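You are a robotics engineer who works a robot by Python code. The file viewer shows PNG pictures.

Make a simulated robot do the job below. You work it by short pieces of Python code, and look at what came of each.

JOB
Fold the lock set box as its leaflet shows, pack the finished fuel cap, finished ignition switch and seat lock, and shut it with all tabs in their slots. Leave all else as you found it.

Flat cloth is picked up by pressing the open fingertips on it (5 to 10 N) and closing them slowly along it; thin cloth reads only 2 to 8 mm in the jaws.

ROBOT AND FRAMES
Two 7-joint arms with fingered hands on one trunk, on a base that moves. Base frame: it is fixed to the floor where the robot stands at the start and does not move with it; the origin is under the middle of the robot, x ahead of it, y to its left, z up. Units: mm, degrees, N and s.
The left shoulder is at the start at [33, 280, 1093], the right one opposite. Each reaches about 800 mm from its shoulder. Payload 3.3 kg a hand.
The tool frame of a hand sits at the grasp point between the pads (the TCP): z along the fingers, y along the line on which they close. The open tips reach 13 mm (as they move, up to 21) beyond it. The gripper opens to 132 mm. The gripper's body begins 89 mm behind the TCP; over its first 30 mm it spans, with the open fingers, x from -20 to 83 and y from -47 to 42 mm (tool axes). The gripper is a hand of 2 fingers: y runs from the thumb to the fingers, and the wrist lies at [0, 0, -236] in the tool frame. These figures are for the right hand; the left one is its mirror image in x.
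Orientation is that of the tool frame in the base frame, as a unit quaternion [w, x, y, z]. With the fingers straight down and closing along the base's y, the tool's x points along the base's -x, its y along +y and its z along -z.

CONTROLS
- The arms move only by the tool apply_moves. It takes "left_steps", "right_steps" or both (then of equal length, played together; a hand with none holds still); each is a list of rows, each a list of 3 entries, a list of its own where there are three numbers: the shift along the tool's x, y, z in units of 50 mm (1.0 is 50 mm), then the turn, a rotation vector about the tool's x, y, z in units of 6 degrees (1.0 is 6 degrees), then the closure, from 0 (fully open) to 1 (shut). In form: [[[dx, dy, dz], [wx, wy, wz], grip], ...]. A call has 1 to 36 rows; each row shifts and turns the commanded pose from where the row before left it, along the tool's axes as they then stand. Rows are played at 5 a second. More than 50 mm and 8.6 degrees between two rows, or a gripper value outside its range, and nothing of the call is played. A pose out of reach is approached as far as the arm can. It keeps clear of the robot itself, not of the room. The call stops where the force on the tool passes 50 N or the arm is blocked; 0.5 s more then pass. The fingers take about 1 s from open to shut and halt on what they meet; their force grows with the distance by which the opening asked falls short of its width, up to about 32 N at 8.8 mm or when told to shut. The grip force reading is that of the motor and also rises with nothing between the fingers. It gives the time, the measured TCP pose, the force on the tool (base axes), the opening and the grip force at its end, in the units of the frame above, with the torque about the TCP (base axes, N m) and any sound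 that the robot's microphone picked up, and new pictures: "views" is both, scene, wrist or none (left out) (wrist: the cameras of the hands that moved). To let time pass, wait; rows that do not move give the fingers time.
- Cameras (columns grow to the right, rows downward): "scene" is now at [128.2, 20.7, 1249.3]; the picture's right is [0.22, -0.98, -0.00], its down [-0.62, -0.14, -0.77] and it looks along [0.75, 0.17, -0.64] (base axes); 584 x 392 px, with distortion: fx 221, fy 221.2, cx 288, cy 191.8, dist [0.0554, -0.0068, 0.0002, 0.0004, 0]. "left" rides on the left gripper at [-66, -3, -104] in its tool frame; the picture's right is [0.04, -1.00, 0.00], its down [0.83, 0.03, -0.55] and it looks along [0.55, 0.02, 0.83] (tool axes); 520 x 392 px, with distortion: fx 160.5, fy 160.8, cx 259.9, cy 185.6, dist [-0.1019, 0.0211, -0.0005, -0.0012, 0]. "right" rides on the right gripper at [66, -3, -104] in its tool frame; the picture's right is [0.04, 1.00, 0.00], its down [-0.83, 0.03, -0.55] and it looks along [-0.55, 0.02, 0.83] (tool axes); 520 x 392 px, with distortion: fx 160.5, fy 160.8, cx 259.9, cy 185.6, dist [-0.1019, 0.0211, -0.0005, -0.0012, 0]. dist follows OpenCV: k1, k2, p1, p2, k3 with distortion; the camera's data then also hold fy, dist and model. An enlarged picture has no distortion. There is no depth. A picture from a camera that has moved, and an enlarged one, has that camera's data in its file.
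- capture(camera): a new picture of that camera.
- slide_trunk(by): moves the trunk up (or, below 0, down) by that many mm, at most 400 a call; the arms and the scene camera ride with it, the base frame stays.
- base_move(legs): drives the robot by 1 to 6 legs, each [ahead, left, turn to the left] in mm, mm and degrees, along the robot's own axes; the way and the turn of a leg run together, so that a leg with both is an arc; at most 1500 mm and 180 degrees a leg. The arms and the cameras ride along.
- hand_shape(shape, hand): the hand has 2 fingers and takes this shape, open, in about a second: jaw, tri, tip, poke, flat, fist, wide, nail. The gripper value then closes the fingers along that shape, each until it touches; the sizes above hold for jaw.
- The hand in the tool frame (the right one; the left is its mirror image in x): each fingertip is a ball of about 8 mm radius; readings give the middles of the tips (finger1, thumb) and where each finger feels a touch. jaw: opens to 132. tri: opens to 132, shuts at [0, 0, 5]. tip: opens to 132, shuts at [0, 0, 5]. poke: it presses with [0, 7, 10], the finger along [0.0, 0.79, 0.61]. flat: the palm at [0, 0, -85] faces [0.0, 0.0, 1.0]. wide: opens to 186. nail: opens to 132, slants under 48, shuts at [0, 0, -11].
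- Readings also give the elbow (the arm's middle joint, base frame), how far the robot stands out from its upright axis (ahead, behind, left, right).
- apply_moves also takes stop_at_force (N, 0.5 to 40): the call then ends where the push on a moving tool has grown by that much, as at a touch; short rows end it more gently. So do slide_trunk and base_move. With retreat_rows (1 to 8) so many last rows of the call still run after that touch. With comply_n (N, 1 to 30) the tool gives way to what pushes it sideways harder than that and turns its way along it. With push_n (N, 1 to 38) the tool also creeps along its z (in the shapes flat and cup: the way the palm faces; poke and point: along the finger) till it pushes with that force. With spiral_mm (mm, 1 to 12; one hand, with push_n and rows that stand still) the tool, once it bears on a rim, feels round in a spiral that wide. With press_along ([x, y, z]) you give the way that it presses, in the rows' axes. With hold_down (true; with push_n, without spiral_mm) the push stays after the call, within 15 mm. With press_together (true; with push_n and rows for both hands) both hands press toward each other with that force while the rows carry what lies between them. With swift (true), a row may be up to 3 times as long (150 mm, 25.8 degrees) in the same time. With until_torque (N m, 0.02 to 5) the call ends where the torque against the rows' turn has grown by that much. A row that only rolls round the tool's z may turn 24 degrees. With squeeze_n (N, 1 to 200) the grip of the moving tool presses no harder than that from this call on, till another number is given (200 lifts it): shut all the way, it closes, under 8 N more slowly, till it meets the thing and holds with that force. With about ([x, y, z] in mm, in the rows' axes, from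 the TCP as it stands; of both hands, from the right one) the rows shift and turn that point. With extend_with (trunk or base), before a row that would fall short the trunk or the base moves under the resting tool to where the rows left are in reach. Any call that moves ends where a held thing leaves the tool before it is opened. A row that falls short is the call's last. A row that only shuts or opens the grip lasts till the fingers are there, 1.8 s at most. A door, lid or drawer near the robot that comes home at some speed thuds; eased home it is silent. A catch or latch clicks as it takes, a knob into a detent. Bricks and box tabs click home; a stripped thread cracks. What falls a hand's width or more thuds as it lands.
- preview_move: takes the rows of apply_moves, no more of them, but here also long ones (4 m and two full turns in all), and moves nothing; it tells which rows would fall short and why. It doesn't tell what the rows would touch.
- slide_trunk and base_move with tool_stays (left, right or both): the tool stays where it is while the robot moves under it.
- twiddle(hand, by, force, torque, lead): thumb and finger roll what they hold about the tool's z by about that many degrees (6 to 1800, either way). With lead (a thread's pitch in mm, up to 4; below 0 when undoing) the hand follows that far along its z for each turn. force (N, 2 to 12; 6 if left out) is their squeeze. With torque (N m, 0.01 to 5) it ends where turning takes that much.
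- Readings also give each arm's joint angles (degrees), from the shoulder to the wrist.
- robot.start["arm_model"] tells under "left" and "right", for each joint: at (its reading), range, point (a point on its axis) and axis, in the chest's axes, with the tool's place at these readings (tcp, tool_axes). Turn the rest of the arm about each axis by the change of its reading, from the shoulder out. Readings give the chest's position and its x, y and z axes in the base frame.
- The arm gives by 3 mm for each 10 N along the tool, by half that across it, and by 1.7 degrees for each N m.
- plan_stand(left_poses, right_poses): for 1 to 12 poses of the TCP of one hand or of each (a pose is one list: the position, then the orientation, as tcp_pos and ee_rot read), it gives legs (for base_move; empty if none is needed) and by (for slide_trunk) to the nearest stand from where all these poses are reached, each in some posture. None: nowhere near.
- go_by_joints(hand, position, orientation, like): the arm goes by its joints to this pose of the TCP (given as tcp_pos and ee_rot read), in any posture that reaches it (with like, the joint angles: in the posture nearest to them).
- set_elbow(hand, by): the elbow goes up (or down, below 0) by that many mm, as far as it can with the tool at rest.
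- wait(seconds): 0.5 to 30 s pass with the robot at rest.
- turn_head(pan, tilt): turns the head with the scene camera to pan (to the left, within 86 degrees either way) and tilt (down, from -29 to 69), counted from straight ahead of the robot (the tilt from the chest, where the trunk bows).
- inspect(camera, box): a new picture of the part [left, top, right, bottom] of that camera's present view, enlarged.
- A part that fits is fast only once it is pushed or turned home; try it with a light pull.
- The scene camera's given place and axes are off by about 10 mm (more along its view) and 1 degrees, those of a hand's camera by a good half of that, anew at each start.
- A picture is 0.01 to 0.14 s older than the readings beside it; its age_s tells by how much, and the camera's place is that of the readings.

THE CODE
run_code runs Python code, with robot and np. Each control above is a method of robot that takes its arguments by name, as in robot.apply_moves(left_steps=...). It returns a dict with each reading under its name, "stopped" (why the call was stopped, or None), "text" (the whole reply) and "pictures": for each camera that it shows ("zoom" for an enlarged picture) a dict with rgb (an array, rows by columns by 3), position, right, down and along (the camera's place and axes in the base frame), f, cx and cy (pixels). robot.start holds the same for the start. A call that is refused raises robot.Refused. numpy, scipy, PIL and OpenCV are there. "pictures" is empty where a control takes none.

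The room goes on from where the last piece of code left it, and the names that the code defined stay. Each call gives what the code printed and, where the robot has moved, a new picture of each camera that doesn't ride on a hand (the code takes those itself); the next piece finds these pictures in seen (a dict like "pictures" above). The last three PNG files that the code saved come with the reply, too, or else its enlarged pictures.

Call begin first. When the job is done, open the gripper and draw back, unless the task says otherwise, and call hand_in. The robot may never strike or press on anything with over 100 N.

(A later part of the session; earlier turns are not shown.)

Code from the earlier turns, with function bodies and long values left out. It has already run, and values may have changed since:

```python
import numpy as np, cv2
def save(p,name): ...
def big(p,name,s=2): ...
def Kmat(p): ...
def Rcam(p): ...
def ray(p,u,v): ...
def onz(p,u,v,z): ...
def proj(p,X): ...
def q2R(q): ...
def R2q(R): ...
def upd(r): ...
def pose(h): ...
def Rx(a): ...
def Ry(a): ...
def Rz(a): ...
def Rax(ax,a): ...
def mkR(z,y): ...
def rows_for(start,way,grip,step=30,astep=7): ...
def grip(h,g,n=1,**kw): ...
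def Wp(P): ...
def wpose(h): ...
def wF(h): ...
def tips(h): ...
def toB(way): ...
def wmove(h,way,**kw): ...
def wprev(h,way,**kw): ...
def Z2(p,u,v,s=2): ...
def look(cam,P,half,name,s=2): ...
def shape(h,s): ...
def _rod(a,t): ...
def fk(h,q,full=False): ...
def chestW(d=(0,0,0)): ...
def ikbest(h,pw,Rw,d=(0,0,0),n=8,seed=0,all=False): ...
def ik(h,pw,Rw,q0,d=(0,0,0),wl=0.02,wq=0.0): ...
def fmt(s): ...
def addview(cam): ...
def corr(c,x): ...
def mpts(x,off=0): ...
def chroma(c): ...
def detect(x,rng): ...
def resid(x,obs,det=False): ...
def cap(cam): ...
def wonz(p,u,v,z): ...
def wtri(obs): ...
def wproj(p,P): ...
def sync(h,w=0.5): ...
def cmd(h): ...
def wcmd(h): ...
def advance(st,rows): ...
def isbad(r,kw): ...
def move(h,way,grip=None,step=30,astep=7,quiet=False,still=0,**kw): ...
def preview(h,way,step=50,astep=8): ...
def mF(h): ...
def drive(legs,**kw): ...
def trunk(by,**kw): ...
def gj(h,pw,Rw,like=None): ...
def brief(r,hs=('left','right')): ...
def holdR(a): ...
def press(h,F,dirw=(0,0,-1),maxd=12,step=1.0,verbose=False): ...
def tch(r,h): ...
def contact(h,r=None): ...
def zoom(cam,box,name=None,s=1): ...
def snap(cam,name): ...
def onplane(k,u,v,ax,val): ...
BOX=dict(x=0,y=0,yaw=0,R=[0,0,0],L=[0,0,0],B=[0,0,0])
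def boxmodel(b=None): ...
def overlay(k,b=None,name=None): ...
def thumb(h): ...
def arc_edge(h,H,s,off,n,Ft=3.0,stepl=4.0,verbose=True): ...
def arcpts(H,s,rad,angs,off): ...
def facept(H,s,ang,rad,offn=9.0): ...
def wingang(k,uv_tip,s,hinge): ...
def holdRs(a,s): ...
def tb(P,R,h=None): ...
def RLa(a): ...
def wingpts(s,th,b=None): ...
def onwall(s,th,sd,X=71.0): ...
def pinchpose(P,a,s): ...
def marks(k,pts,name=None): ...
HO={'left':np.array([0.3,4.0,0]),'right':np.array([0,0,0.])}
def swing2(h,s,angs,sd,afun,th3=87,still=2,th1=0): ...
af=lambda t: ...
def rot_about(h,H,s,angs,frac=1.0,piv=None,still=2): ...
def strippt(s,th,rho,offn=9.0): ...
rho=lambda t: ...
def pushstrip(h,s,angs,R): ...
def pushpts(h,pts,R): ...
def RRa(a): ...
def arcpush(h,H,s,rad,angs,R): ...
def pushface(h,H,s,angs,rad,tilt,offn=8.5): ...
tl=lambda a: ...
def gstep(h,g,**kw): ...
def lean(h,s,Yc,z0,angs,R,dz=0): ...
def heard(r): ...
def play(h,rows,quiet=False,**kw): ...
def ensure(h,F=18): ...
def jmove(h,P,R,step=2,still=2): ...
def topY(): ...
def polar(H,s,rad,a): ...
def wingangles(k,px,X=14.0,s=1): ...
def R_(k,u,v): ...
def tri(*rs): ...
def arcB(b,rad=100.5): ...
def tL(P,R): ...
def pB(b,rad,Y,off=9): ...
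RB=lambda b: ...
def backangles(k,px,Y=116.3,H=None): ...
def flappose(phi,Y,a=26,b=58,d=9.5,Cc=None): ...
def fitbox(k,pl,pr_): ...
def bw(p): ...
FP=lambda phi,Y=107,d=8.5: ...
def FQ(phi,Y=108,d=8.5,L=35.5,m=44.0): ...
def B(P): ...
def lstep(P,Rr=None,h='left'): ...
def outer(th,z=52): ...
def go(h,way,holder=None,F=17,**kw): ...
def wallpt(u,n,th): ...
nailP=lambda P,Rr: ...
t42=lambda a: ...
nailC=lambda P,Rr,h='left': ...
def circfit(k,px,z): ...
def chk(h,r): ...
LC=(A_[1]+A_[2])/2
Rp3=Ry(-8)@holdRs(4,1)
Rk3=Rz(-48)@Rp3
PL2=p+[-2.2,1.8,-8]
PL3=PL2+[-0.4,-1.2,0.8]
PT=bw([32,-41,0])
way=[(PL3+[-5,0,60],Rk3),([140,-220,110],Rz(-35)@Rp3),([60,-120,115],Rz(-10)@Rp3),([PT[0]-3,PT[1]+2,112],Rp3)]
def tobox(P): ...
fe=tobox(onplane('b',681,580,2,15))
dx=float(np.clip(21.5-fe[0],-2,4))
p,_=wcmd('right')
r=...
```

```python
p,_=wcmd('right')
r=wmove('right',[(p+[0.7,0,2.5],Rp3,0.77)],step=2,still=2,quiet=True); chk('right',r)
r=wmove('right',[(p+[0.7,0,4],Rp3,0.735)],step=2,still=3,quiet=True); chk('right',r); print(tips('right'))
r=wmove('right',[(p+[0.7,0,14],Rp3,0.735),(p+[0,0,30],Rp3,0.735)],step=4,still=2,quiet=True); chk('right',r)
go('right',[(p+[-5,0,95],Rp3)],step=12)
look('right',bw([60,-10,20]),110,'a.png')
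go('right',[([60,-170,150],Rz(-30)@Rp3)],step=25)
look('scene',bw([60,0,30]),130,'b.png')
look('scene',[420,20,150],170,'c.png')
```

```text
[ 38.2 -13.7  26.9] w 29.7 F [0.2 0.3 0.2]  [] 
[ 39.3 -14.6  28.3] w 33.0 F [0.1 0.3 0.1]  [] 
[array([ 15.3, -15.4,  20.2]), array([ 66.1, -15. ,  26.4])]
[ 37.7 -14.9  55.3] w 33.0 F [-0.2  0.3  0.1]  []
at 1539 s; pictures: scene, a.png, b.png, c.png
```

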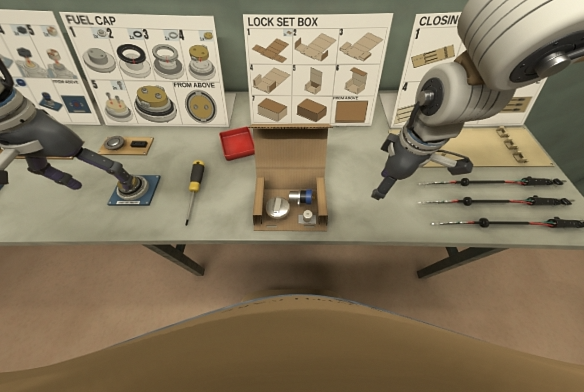

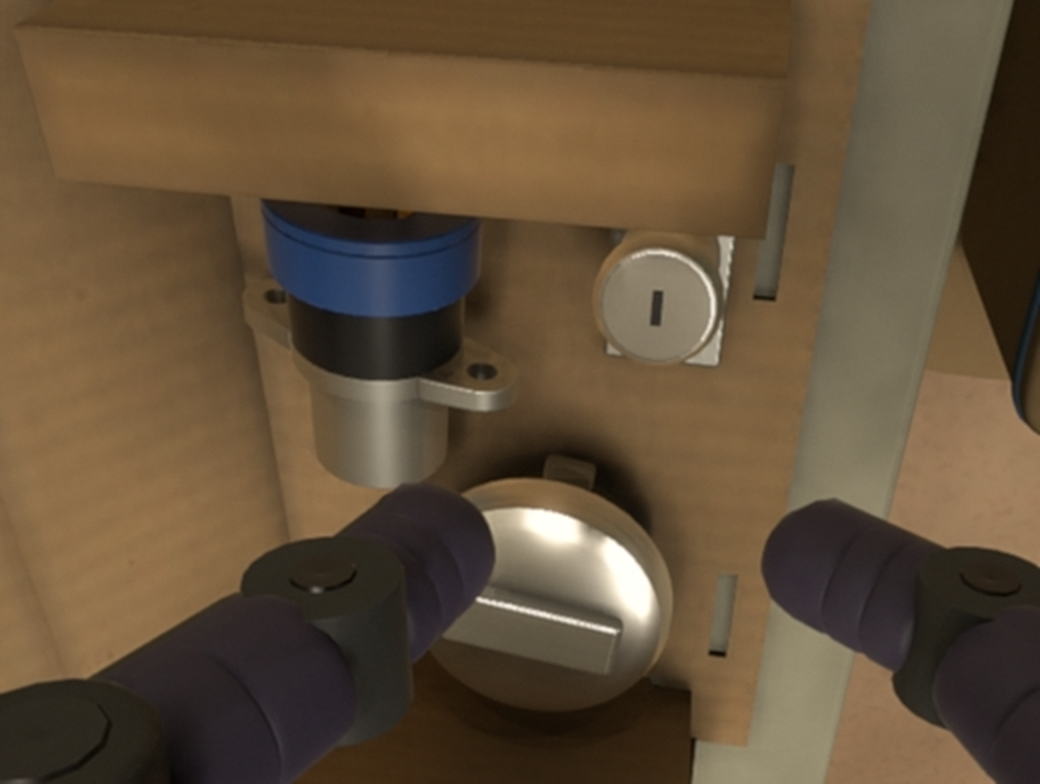

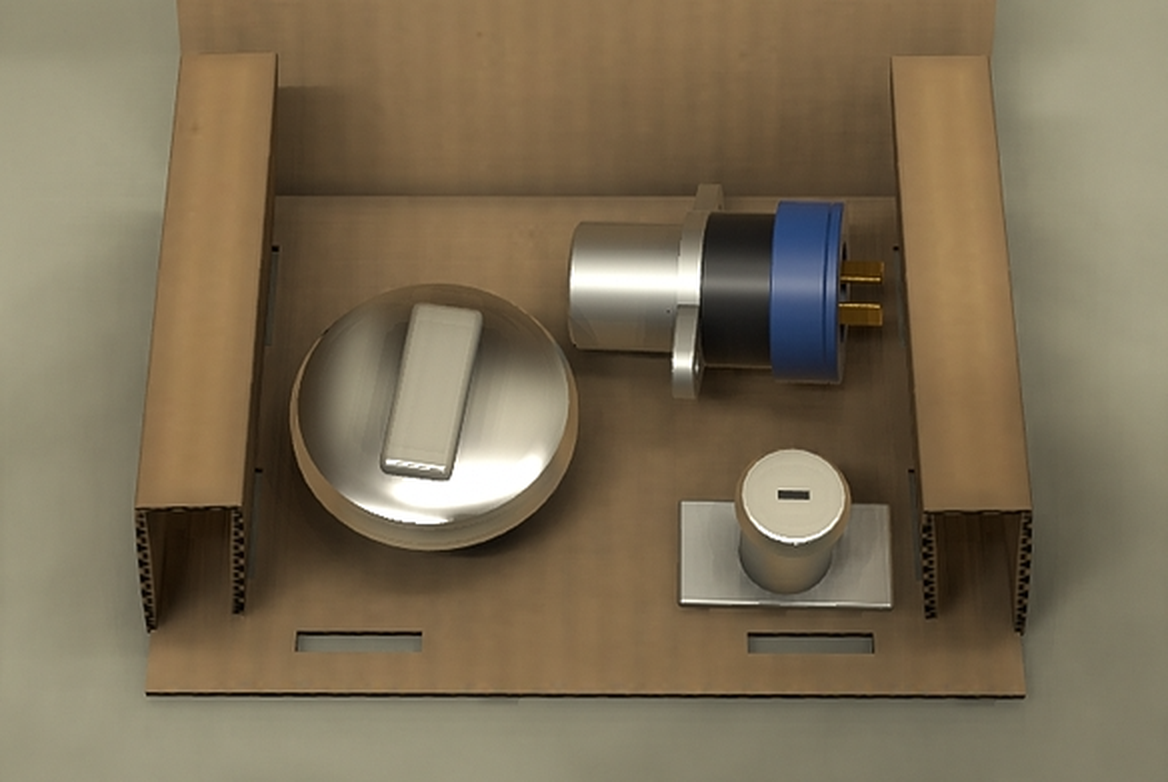

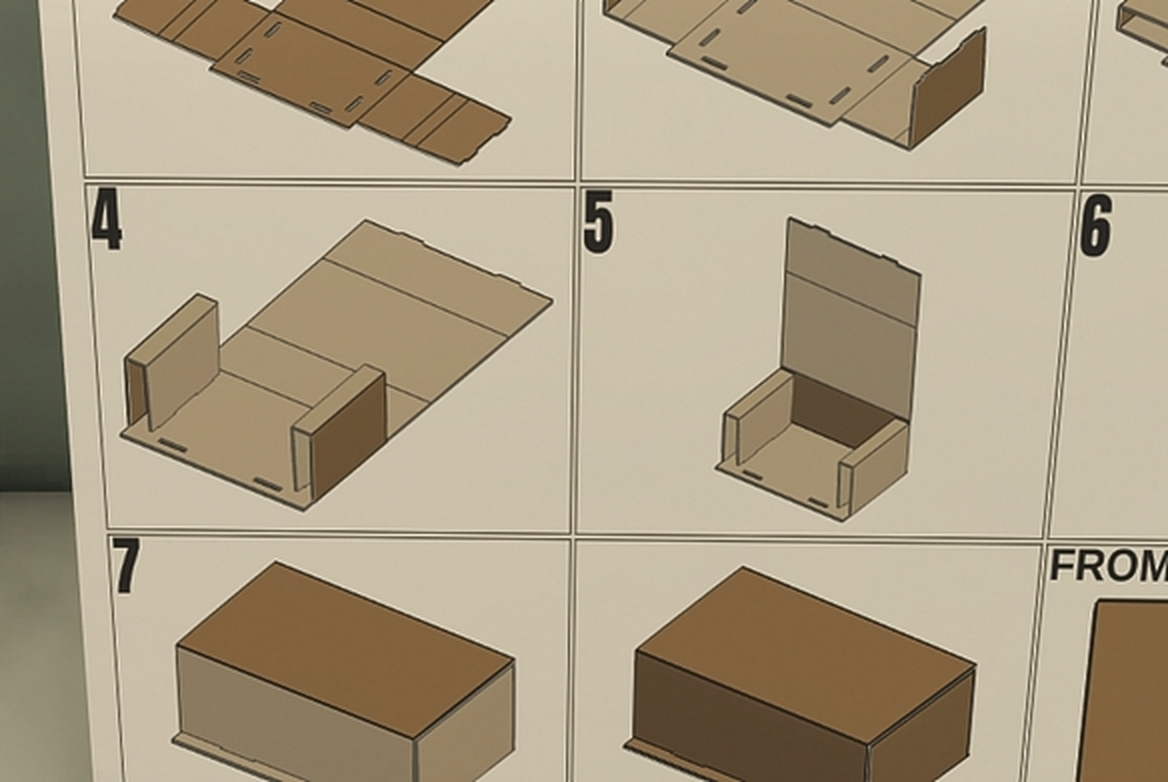

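```python
fitbox('b',(146,692),(1025,694))
Rhr=holdRs(55,1)
PH=bw([55,-79,66+9.5])+HO['right']-Rhr@np.array([0,0,5.0])
way=[([55,-150,140],holdRs(35,1),1.0),(PH+[0,-8,30],Rhr,1.0),(PH+[0,0,8],Rhr,1.0)]
wprev('right',way)
grip('right',1.0,n=3,squeeze_n=200,quiet=True)
go('right',way,step=15)
print(wpose('right')[0],tips('right'),mF('right'))
look('right',bw([130,-97,100]),150,'a.png')
look('scene',bw([70,-30,50]),170,'b.png')
```

```text
{'x': 6.8, 'y': 26.0, 'yaw': 0.22, 'R': [96, 84, 96], 'L': [96, 84, 96], 'B': [64, 1, 91]} width 192.31797579288929
every row is in reach
right fingertips at the last pose, as now bent (base frame): [[630.0, 22.0, 885.0], [681.0, 25.0, 885.0]]
[ 62.6 -55.5  85.9] [array([ 55.9, -51. ,  82.9]), array([ 65.3, -52.7,  84.3])] [ 0.2  0.1 -0.4]
at 1547 s; pictures: scene, a.png, b.png
```

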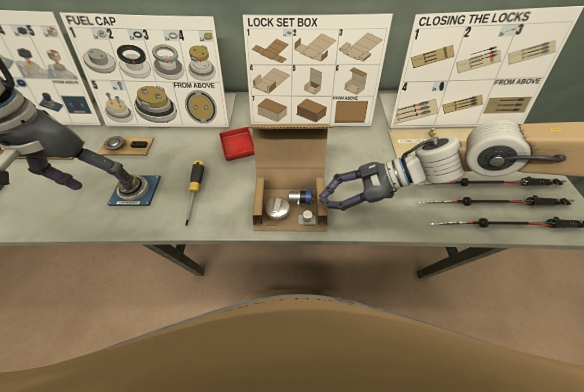

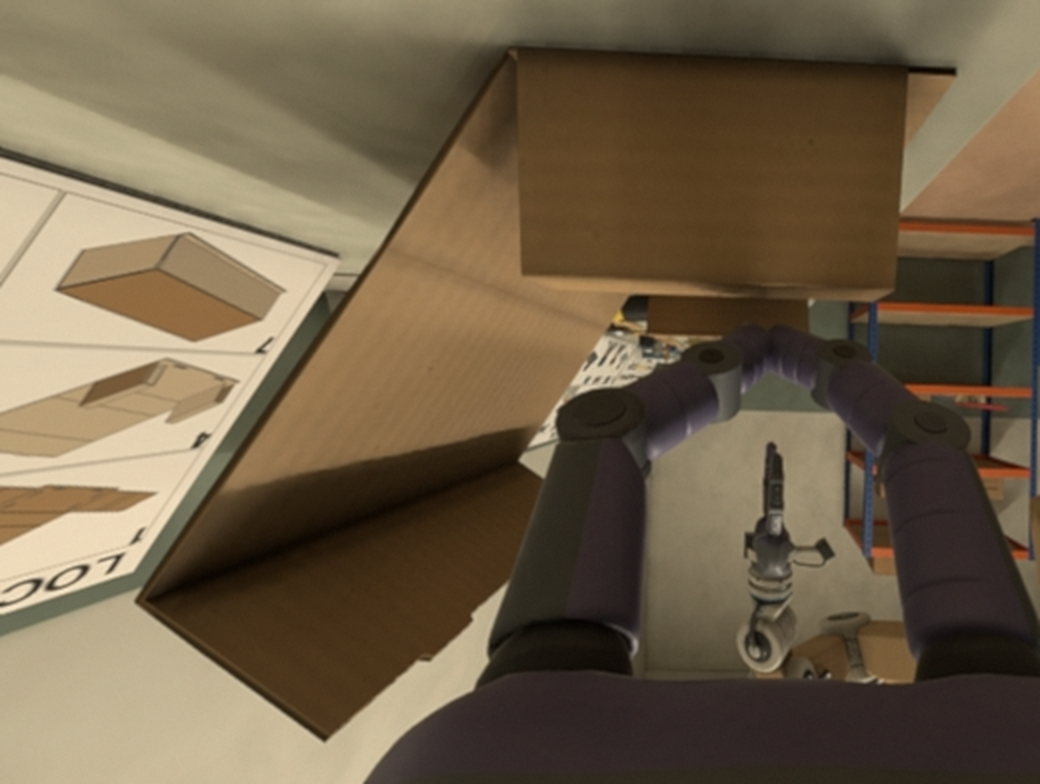

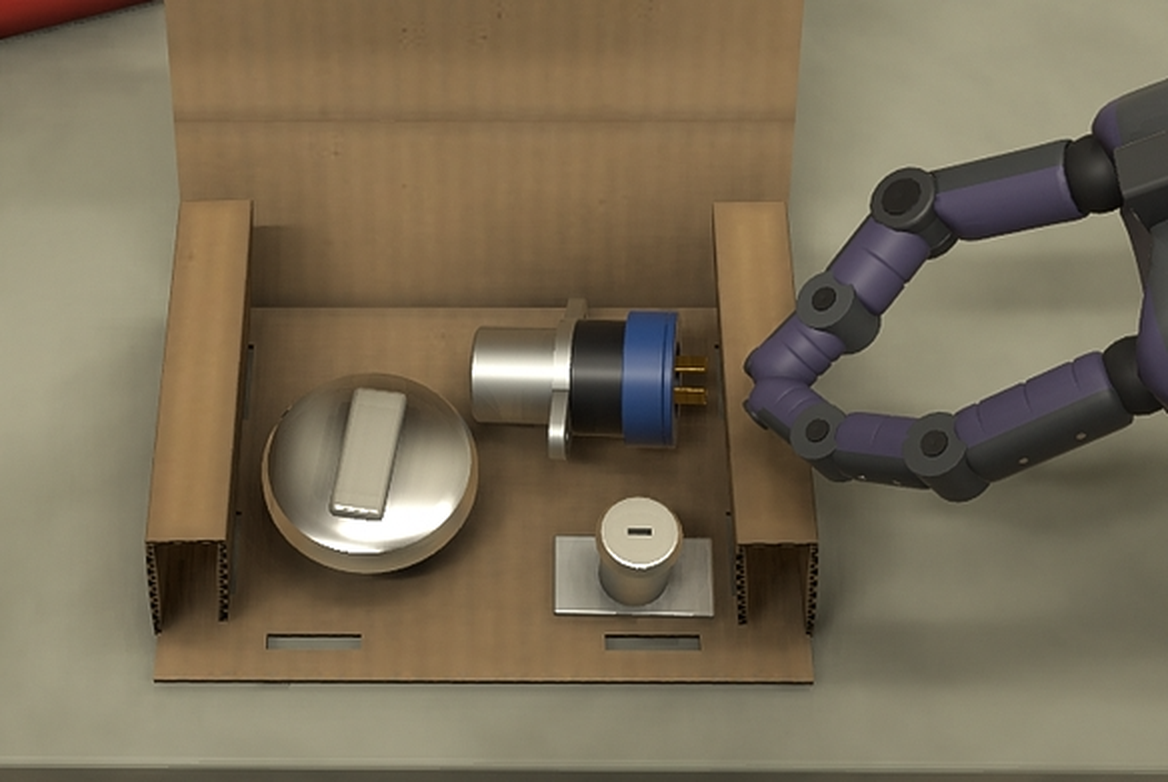

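```python
import cv2
from PIL import Image, ImageDraw
def side(cam,Yb,name,xr=(-30,260),zr=(-10,220),s=4,zoomed=True):
    cx=(xr[0]+xr[1])/2; cz=(zr[0]+zr[1])/2
    p=cap(cam)
    xs=np.arange(xr[0],xr[1],1/s); zs=np.arange(zr[1],zr[0],-1/s)
    X,Z=np.meshgrid(xs,zs); P=np.stack([X.ravel(),np.full(X.size,Yb),Z.ravel()],1)
    Pw=P@Rz(BOX['yaw']).T+[BOX['x'],BOX['y'],0]
    uv=wproj(p,Pw).reshape(X.shape+(2,)).astype(np.float32)
    im=cv2.remap(p['rgb'],uv[...,0],uv[...,1],cv2.INTER_CUBIC)
    im=np.clip((im/255.)**0.75*255,0,255).astype(np.uint8)
    im=Image.fromarray(im); d=ImageDraw.Draw(im)
    g=20 if s<8 else 10
    for x in range(int(np.ceil(xr[0]/g))*g,xr[1],g):
        d.text(((x-xr[0])*s+2,2),str(x),fill=(255,255,0))
        for z in range(int(np.ceil(zr[0]/g))*g,zr[1],g):
            u,v=(x-xr[0])*s,(zr[1]-z)*s; d.line([(u-3,v),(u+3,v)],fill=(0,255,255)); d.line([(u,v-3),(u,v+3)],fill=(0,255,255))
    for z in range(int(np.ceil(zr[0]/g))*g,zr[1],g): d.text((2,(zr[1]-z)*s-5),str(z),fill=(255,255,0))
    im.save(name); global SD; SD=(xr[0],zr[1],s)
def sp(u,v): return np.array([SD[0]+u/SD[2],SD[1]-v/SD[2]])
side('right',-97,'a.png')
print([np.round(tobox(onplane('a',u,v,1,26-97+0.5)),1) for u,v in [(955,71),(512,49),(357,278),(138,601),(325,740)]])
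```

```text
[array([  2.9, -96.5,   6.6]), array([126.7, -97. ,   6.5]), array([165.5, -97.1,  71.2]), array([217.7, -97.3, 158.3]), array([168.2, -97.1, 194. ])]
at 1547 s; pictures: a.png
```

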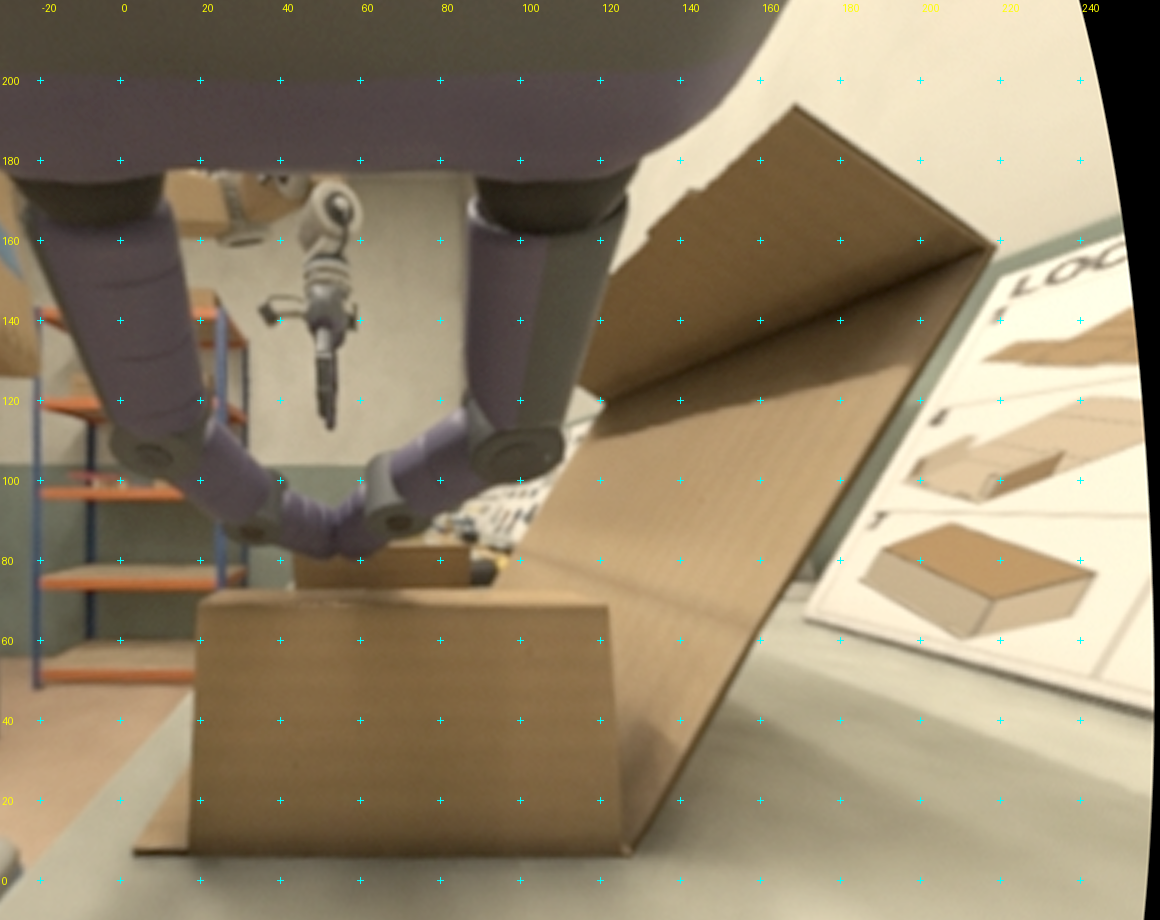

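```python
Rpu=RLa(12)
def LP(X,z,Y=5,R=None):
    R=Rpu if R is None else R
    return (bw([X,Y,z])+HO['left']*[1,0.6,0]-R@np.array([0,0,5.0]),R,1.0)
way=[([150,300,220],Rpu,1.0),LP(255,200,160),LP(252,170,5),LP(246,147,5)]
rest=[LP(200,165),LP(142,172),LP(100,165),LP(60,140),LP(35,100),LP(30,78)]
wprev('left',way+rest)
```

```text
left hand would fall short: row 8, 11, 12 (row 8: joint 3 at its end (1 is at the shoulder); short by 17.0 mm and 0.0 degrees; another posture of the arm reaches the last pose; with extend_with the robot looks for a place from which the rows are in reach)
left fingertips at the last pose, as now bent (base frame): [[626.0, 63.0, 888.0], [620.0, 154.0, 868.0]]
at 1547 s; pictures: scene
```

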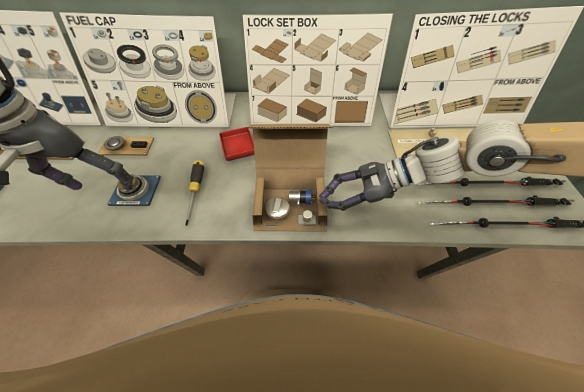

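```python
for a,f in ((20,0),(30,0),(40,0),(20,-6),(30,-6)):
    Rpu=Ry(f)@RLa(a); print(a,f)
    way=[([150,300,220],Rpu,1.0),LP(255,185,160),LP(252,165,10),LP(246,147,10)]
    rest=[LP(200,165,10),LP(142,172,10),LP(100,165,10),LP(60,140,10),LP(35,100,10),LP(30,78,10)]
    wprev('left',way+rest)
```

```text
20 0
left hand would fall short: row 11, 12 (row 11: joint 3 at its end (1 is at the shoulder); short by 26.0 mm and 0.0 degrees; another posture of the arm reaches the last pose; with extend_with the robot looks for a place from which the rows are in reach)
left fingertips at the last pose, as now bent (base frame): [[626.0, 69.0, 894.0], [620.0, 157.0, 862.0]]
30 0
every row is in reach
left fingertips at the last pose, as now bent (base frame): [[626.0, 73.0, 901.0], [620.0, 153.0, 855.0]]
40 0
every row is in reach
left fingertips at the last pose, as now bent (base frame): [[625.0, 77.0, 908.0], [620.0, 148.0, 848.0]]
20 -6
every row is in reach
left fingertips at the last pose, as now bent (base frame): [[624.0, 69.0, 894.0], [621.0, 157.0, 862.0]]
30 -6
every row is in reach
left fingertips at the last pose, as now bent (base frame): [[623.0, 73.0, 901.0], [622.0, 153.0, 855.0]]
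at 1547 s; pictures: scene
```

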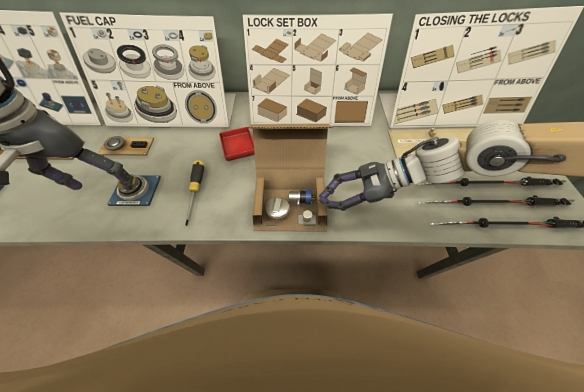

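```python
Rpu=RLa(30)
grip('left',1.0,n=3,squeeze_n=200,quiet=True)
go('left',[([150,300,220],Rpu,1.0),LP(255,185,160),LP(252,165,10),LP(246,147,10)],step=25)
print(wpose('left')[0],tips('left'),mF('left'))
side('right',-92,'a.png',xr=(-30,280))
r=press('right',8,step=1.5,maxd=14,verbose=True); print(heard(r),tch(r,'right'))
look('scene',bw([110,0,90]),220,'b.png')
```

```text
[254.6  42.2 149.1] [array([255. ,  34.1, 147.9]), array([254.6,  43.1, 145.5])] [ 0.2 -0.2 -0.7]
1.5 [ 62.1 -55.7  86.5] [-0.   0.1 -0.1]
3.0 [ 62.7 -56.9  83.9] [ 0.2 -0.3 -0. ]
4.5 [ 62.8 -54.8  83.2] [ 0.1 -0.4  0.1]
6.0 [ 62.8 -55.4  80.1] [0.3 0.5 0. ]
7.5 [ 63.7 -56.3  80.5] [0.2 0.2 0.1]
9.0 [ 63.3 -55.2  79. ] [ 0.4 -0.3  0.2]
10.5 [ 62.2 -54.3  77.6] [-0.3  0.6  0.2]
12.0 [ 62.3 -54.2  77.4] [-0.2 -0.6  2.9]
13.5 [ 62.3 -54.   77.3] [-0.7 -0.3  5.7]
14.1 [ 62.3 -54.   77.2] [-1.1 -1.8  7.9]
R t 1564.6 W [ 62.3 -54.   77.2] z [-0.0, 0.82, -0.57] y [-1.0, -0.0, -0.0] F [-1.1 -1.8  7.9] w 0.0 gf 31.9 J [76, 45, -110, 104, -17, 15, -34] tips [ 55.6 -49.5  74.2] [ 65.  -51.2  75.6]
[]
at 1565 s; pictures: scene, a.png, b.png
```

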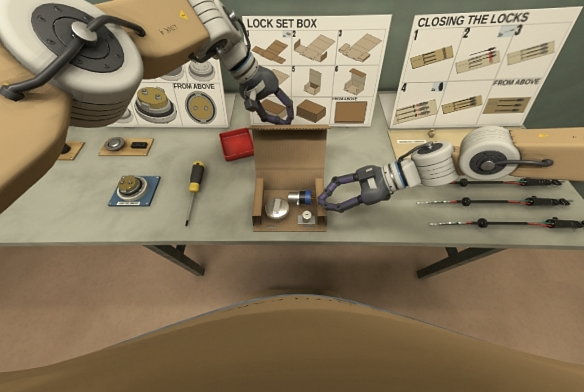

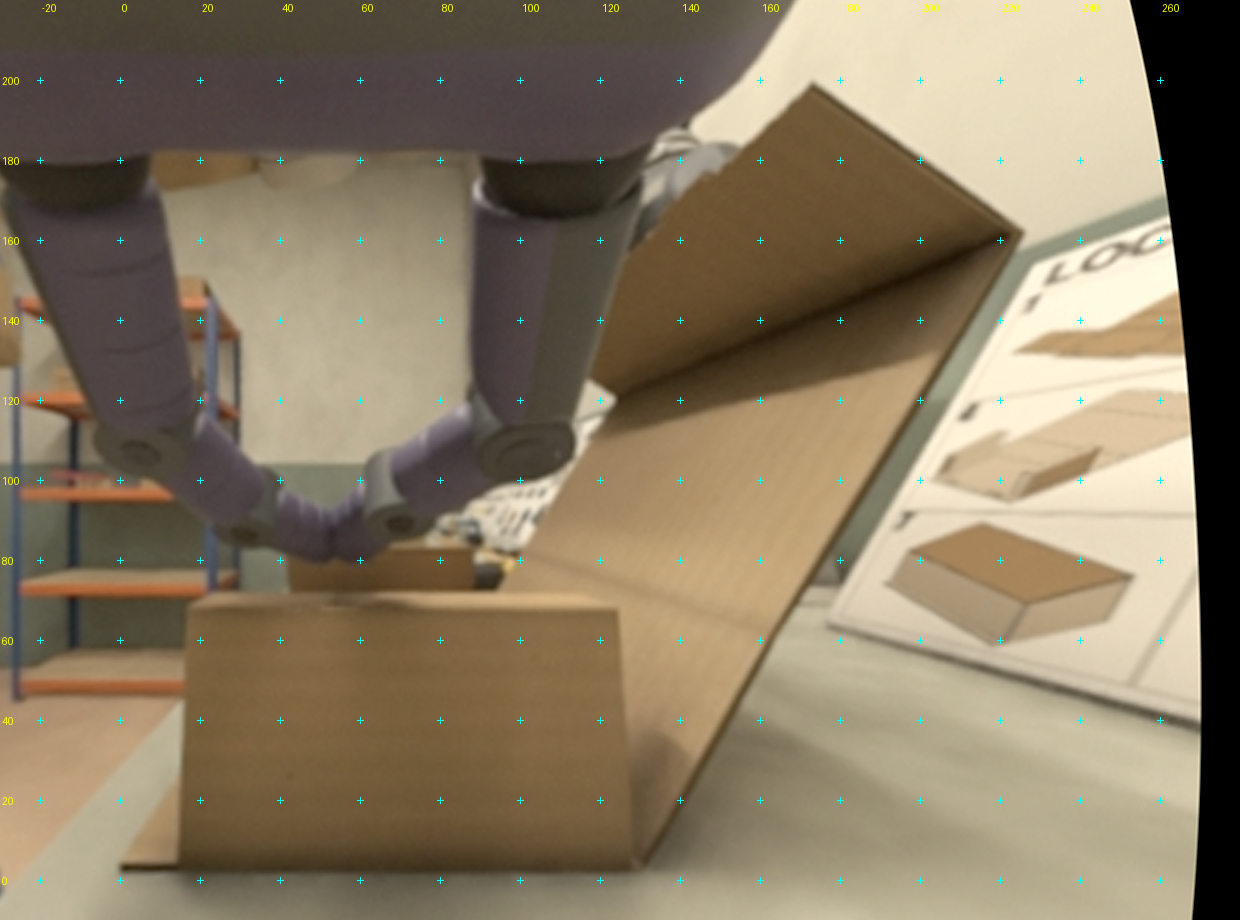

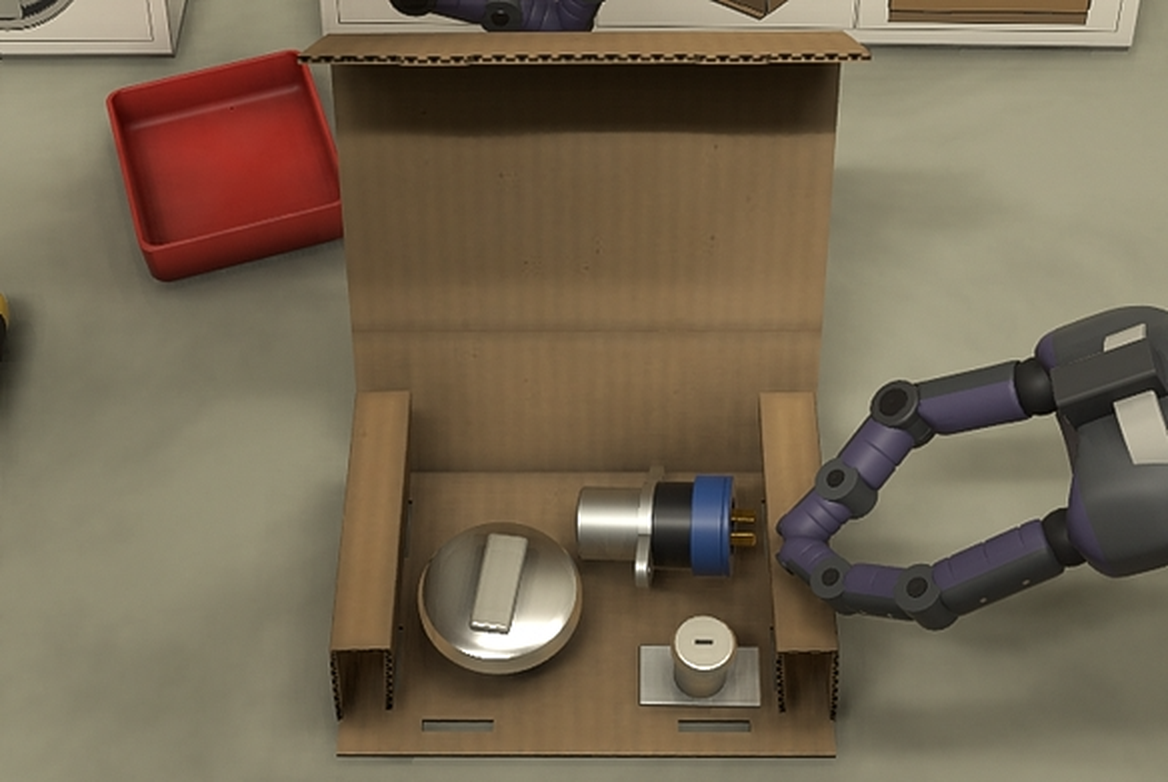

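```python
r=press('right',12,step=1.0,maxd=4)
def pst(X,z,Y=10,step=4,R=None):
    r=wmove('left',[LP(X,z,Y,R)],step=step,still=2,quiet=True)
    print((X,z),np.round(tobox(np.mean(tips('left'),0)),1),'F',mF('left'),'hold',mF('right'),heard(r),r['stopped'] or ''); return r
for X in (236,228,218,206,194):
    cx=X-10; z=2+np.sqrt(184**2-(cx-130)**2)-13
    r=pst(X,round(z,1))
    if r['stopped'] or np.linalg.norm(mF('left'))>6: break
side('right',-92,'a.png',xr=(-30,280))
look('scene',bw([110,0,90]),220,'b.png')
```

```text
R t 1566.0 W [ 62.4 -54.   77.1] z [-0.0, 0.83, -0.56] y [-1.0, -0.0, -0.0] F [-1.4  0.1 12.9] w 0.0 gf 31.6 J [76, 45, -110, 103, -16, 15, -34] tips [ 55.7 -49.5  74.1] [ 65.1 -51.2  75.6]
(236, np.float64(146.0)) [235.6  13.4 147.1] F [-0.1 -0.1 -0. ] hold [-1.7  0.  12.4] [] 
(228, np.float64(150.6)) [226.9  13.5 151.8] F [ 0.1  0.1 -0. ] hold [-1.8  0.3 12.7] [] 
(218, np.float64(155.6)) [217.5  12.8 158. ] F [ 0.4  0.2 -0.2] hold [-2.1 -0.1 12.6] [] 
(206, np.float64(160.8)) [207.5  13.5 161.5] F [0.6 0.1 0.3] hold [-2.  -0.5 12.2] [] 
(194, np.float64(164.9)) [193.9  13.  165.8] F [0.5 0.1 0.4] hold [-1.6 -0.4 12.8] []
at 1573 s; pictures: scene, a.png, b.png
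```

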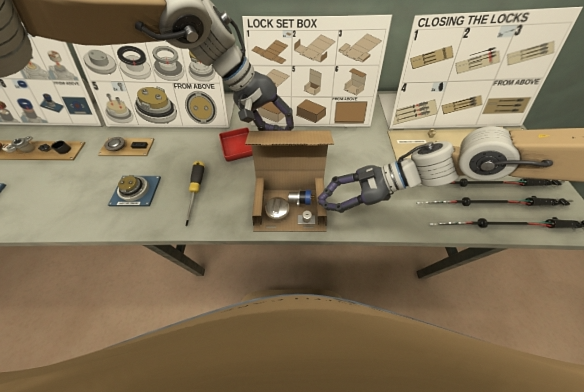

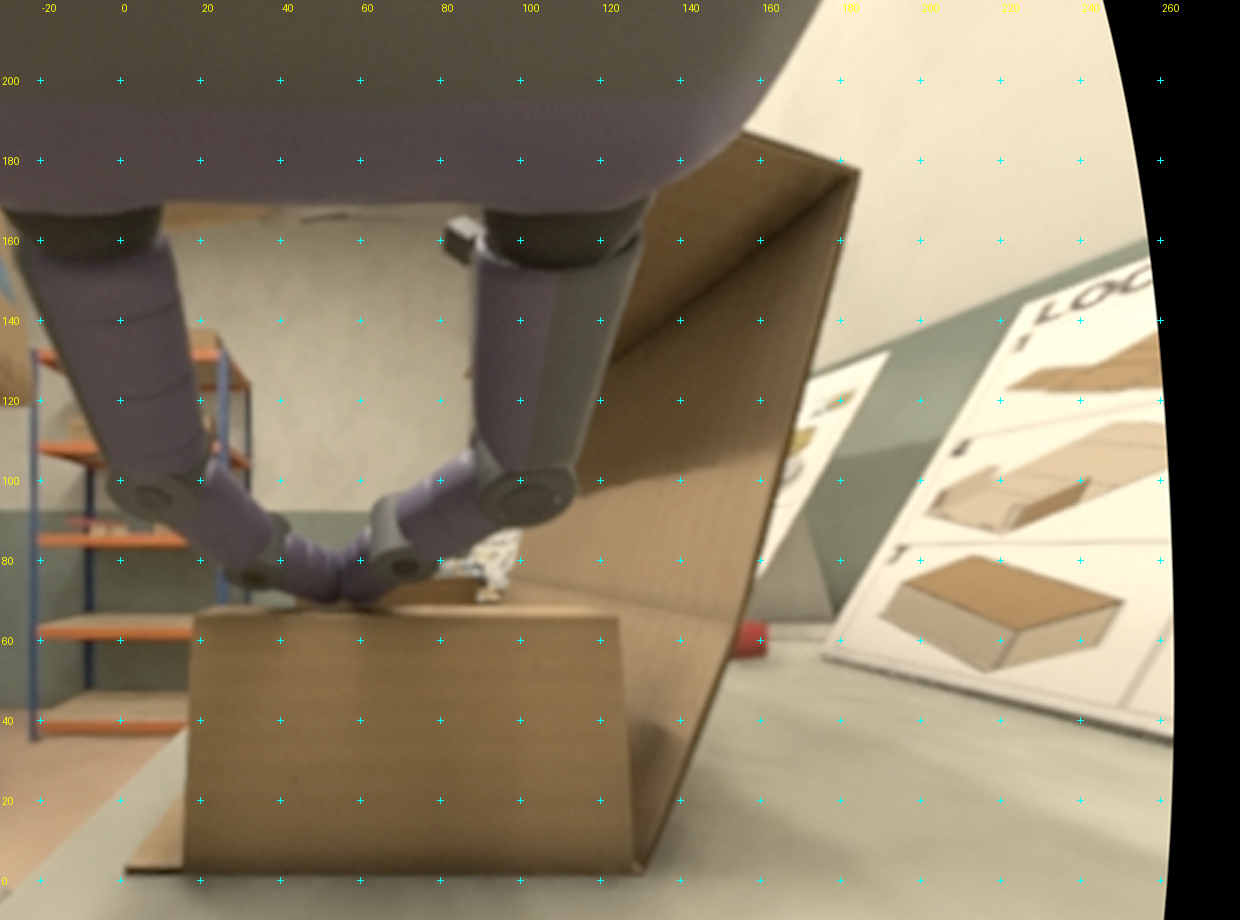

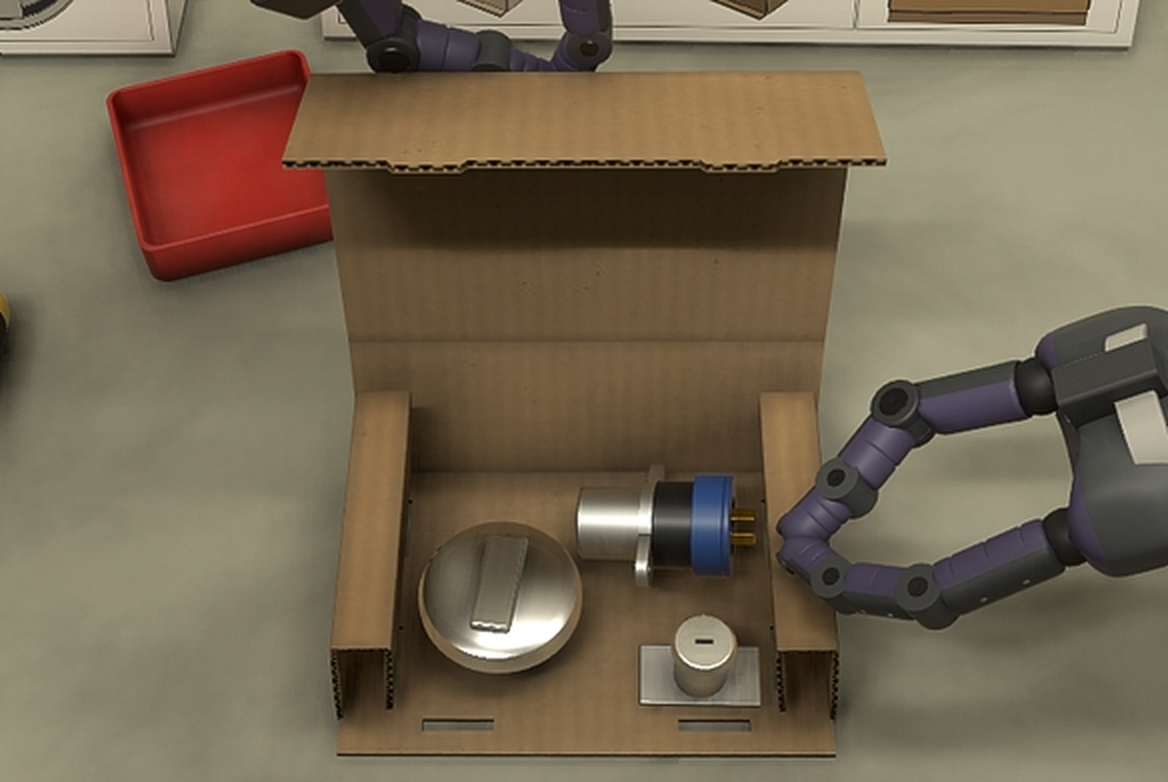

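```python
for X in (182,170,158,146,134):
    cx=X-10; z=2+np.sqrt(183**2-(cx-130)**2)-14
    r=pst(X,round(float(z),1))
    if r['stopped'] or np.linalg.norm(mF('left'))>6: break
side('right',-92,'a.png',xr=(-30,280))
look('scene',bw([110,0,90]),220,'b.png')
```

```text
(182, 166.1) [180.5  14.1 167.6] F [1.1 0.1 0.6] hold [-2.  -0.5 12.6] [] 
(170, 168.5) [169.7  11.6 170.2] F [1.  0.9 0.1] hold [-2.  -0.6 12.5] [] 
(158, 170.1) [157.7  13.6 172.4] F [ 0.8 -0.3 -0. ] hold [-1.9 -0.  12.8] [] 
(146, 170.9) [146.3  12.6 172.4] F [ 1.6 -0.1  0.4] hold [-1.7 -0.1 12.7] [] 
(134, 170.9) [134.6  12.9 171.3] F [ 1.6 -0.5  0.1] hold [-2.  -0.3 12.4] []
at 1580 s; pictures: scene, a.png, b.png
```

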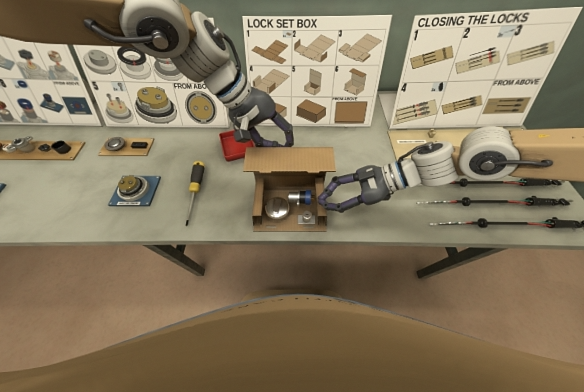

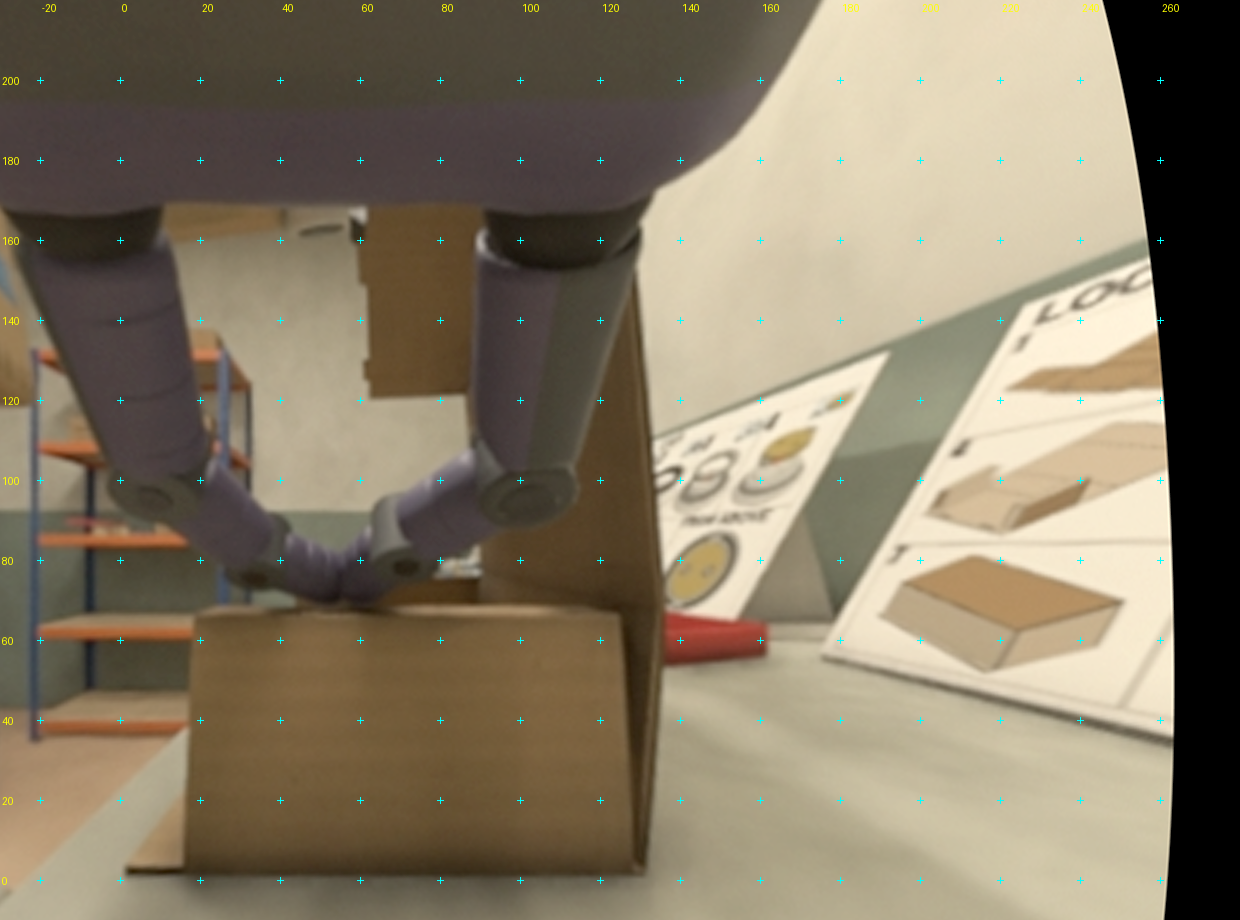

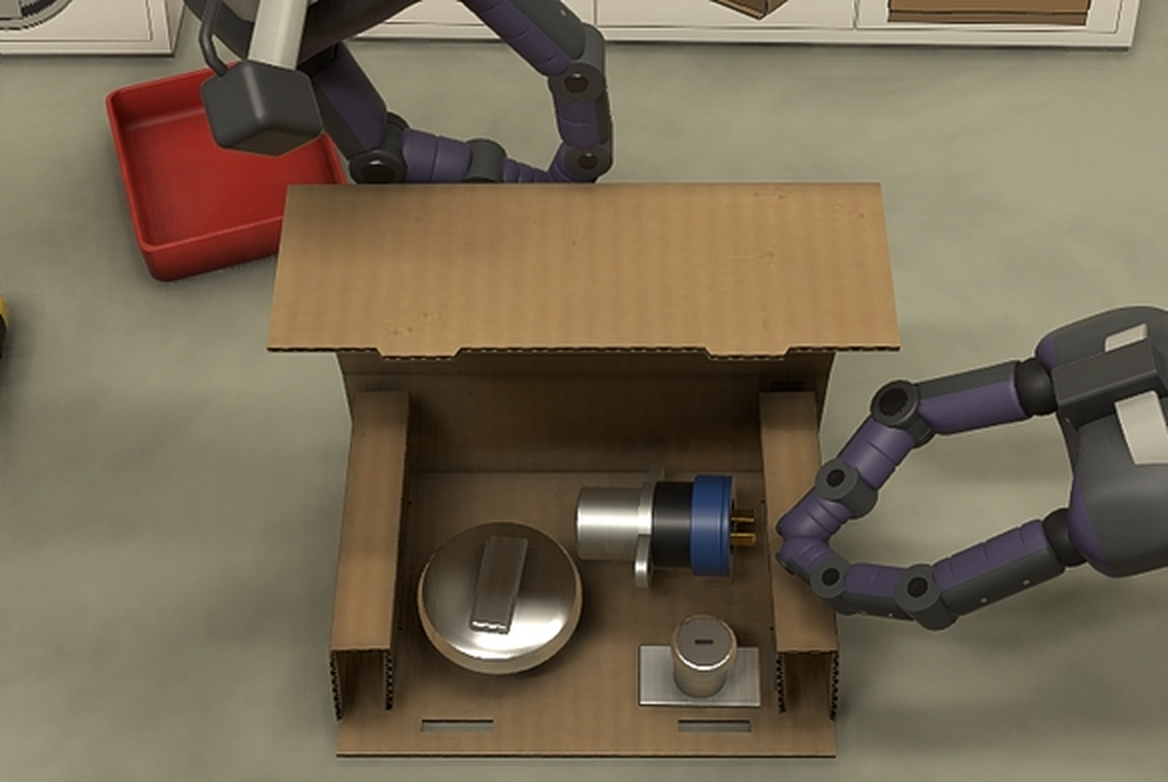

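```python
def pLid(th,r=98,off=11):
    t=np.radians(th); return round(float(130-r*np.sin(t)+off*np.cos(t)),1),round(float(67+r*np.cos(t)+off*np.sin(t)),1)
for th,rr in ((10,103),(16,102),(23,101),(30,100),(37,99),(44,98)):
    r=pst(*pLid(th,rr))
    if r['stopped'] or np.linalg.norm(mF('left'))>6: break
side('right',-92,'a.png',xr=(-30,200))
look('scene',bw([70,0,70]),200,'b.png')
```

```text
(122.9, 170.3) [123.   12.6 171. ] F [ 1.3 -0.2  0.1] hold [-1.4  0.1 12.6] [] 
(112.5, 168.1) [112.6  12.7 169.2] F [ 1.5 -0.2  0.7] hold [-1.4 -0.5 12.3] [] 
(100.7, 164.3) [102.2  13.8 165.4] F [ 2.6  0.6 -0.1] hold [-1.2 -0.4 12.2] [] 
(89.5, 159.1) [ 90.   13.1 161.4] F [ 3.  -0.6  1.1] hold [-1.5 -0.2 12.4] [] 
(79.2, 152.7) [ 79.3  13.8 154.2] F [ 2.5 -0.3  1.5] hold [-1.4 -0.4 12. ] [] 
(69.8, 145.1) [ 68.7  14.7 147.4] F [2.3 0.  1.3] hold [-1.4 -0.4 12.6] []
at 1589 s; pictures: scene, a.png, b.png
```

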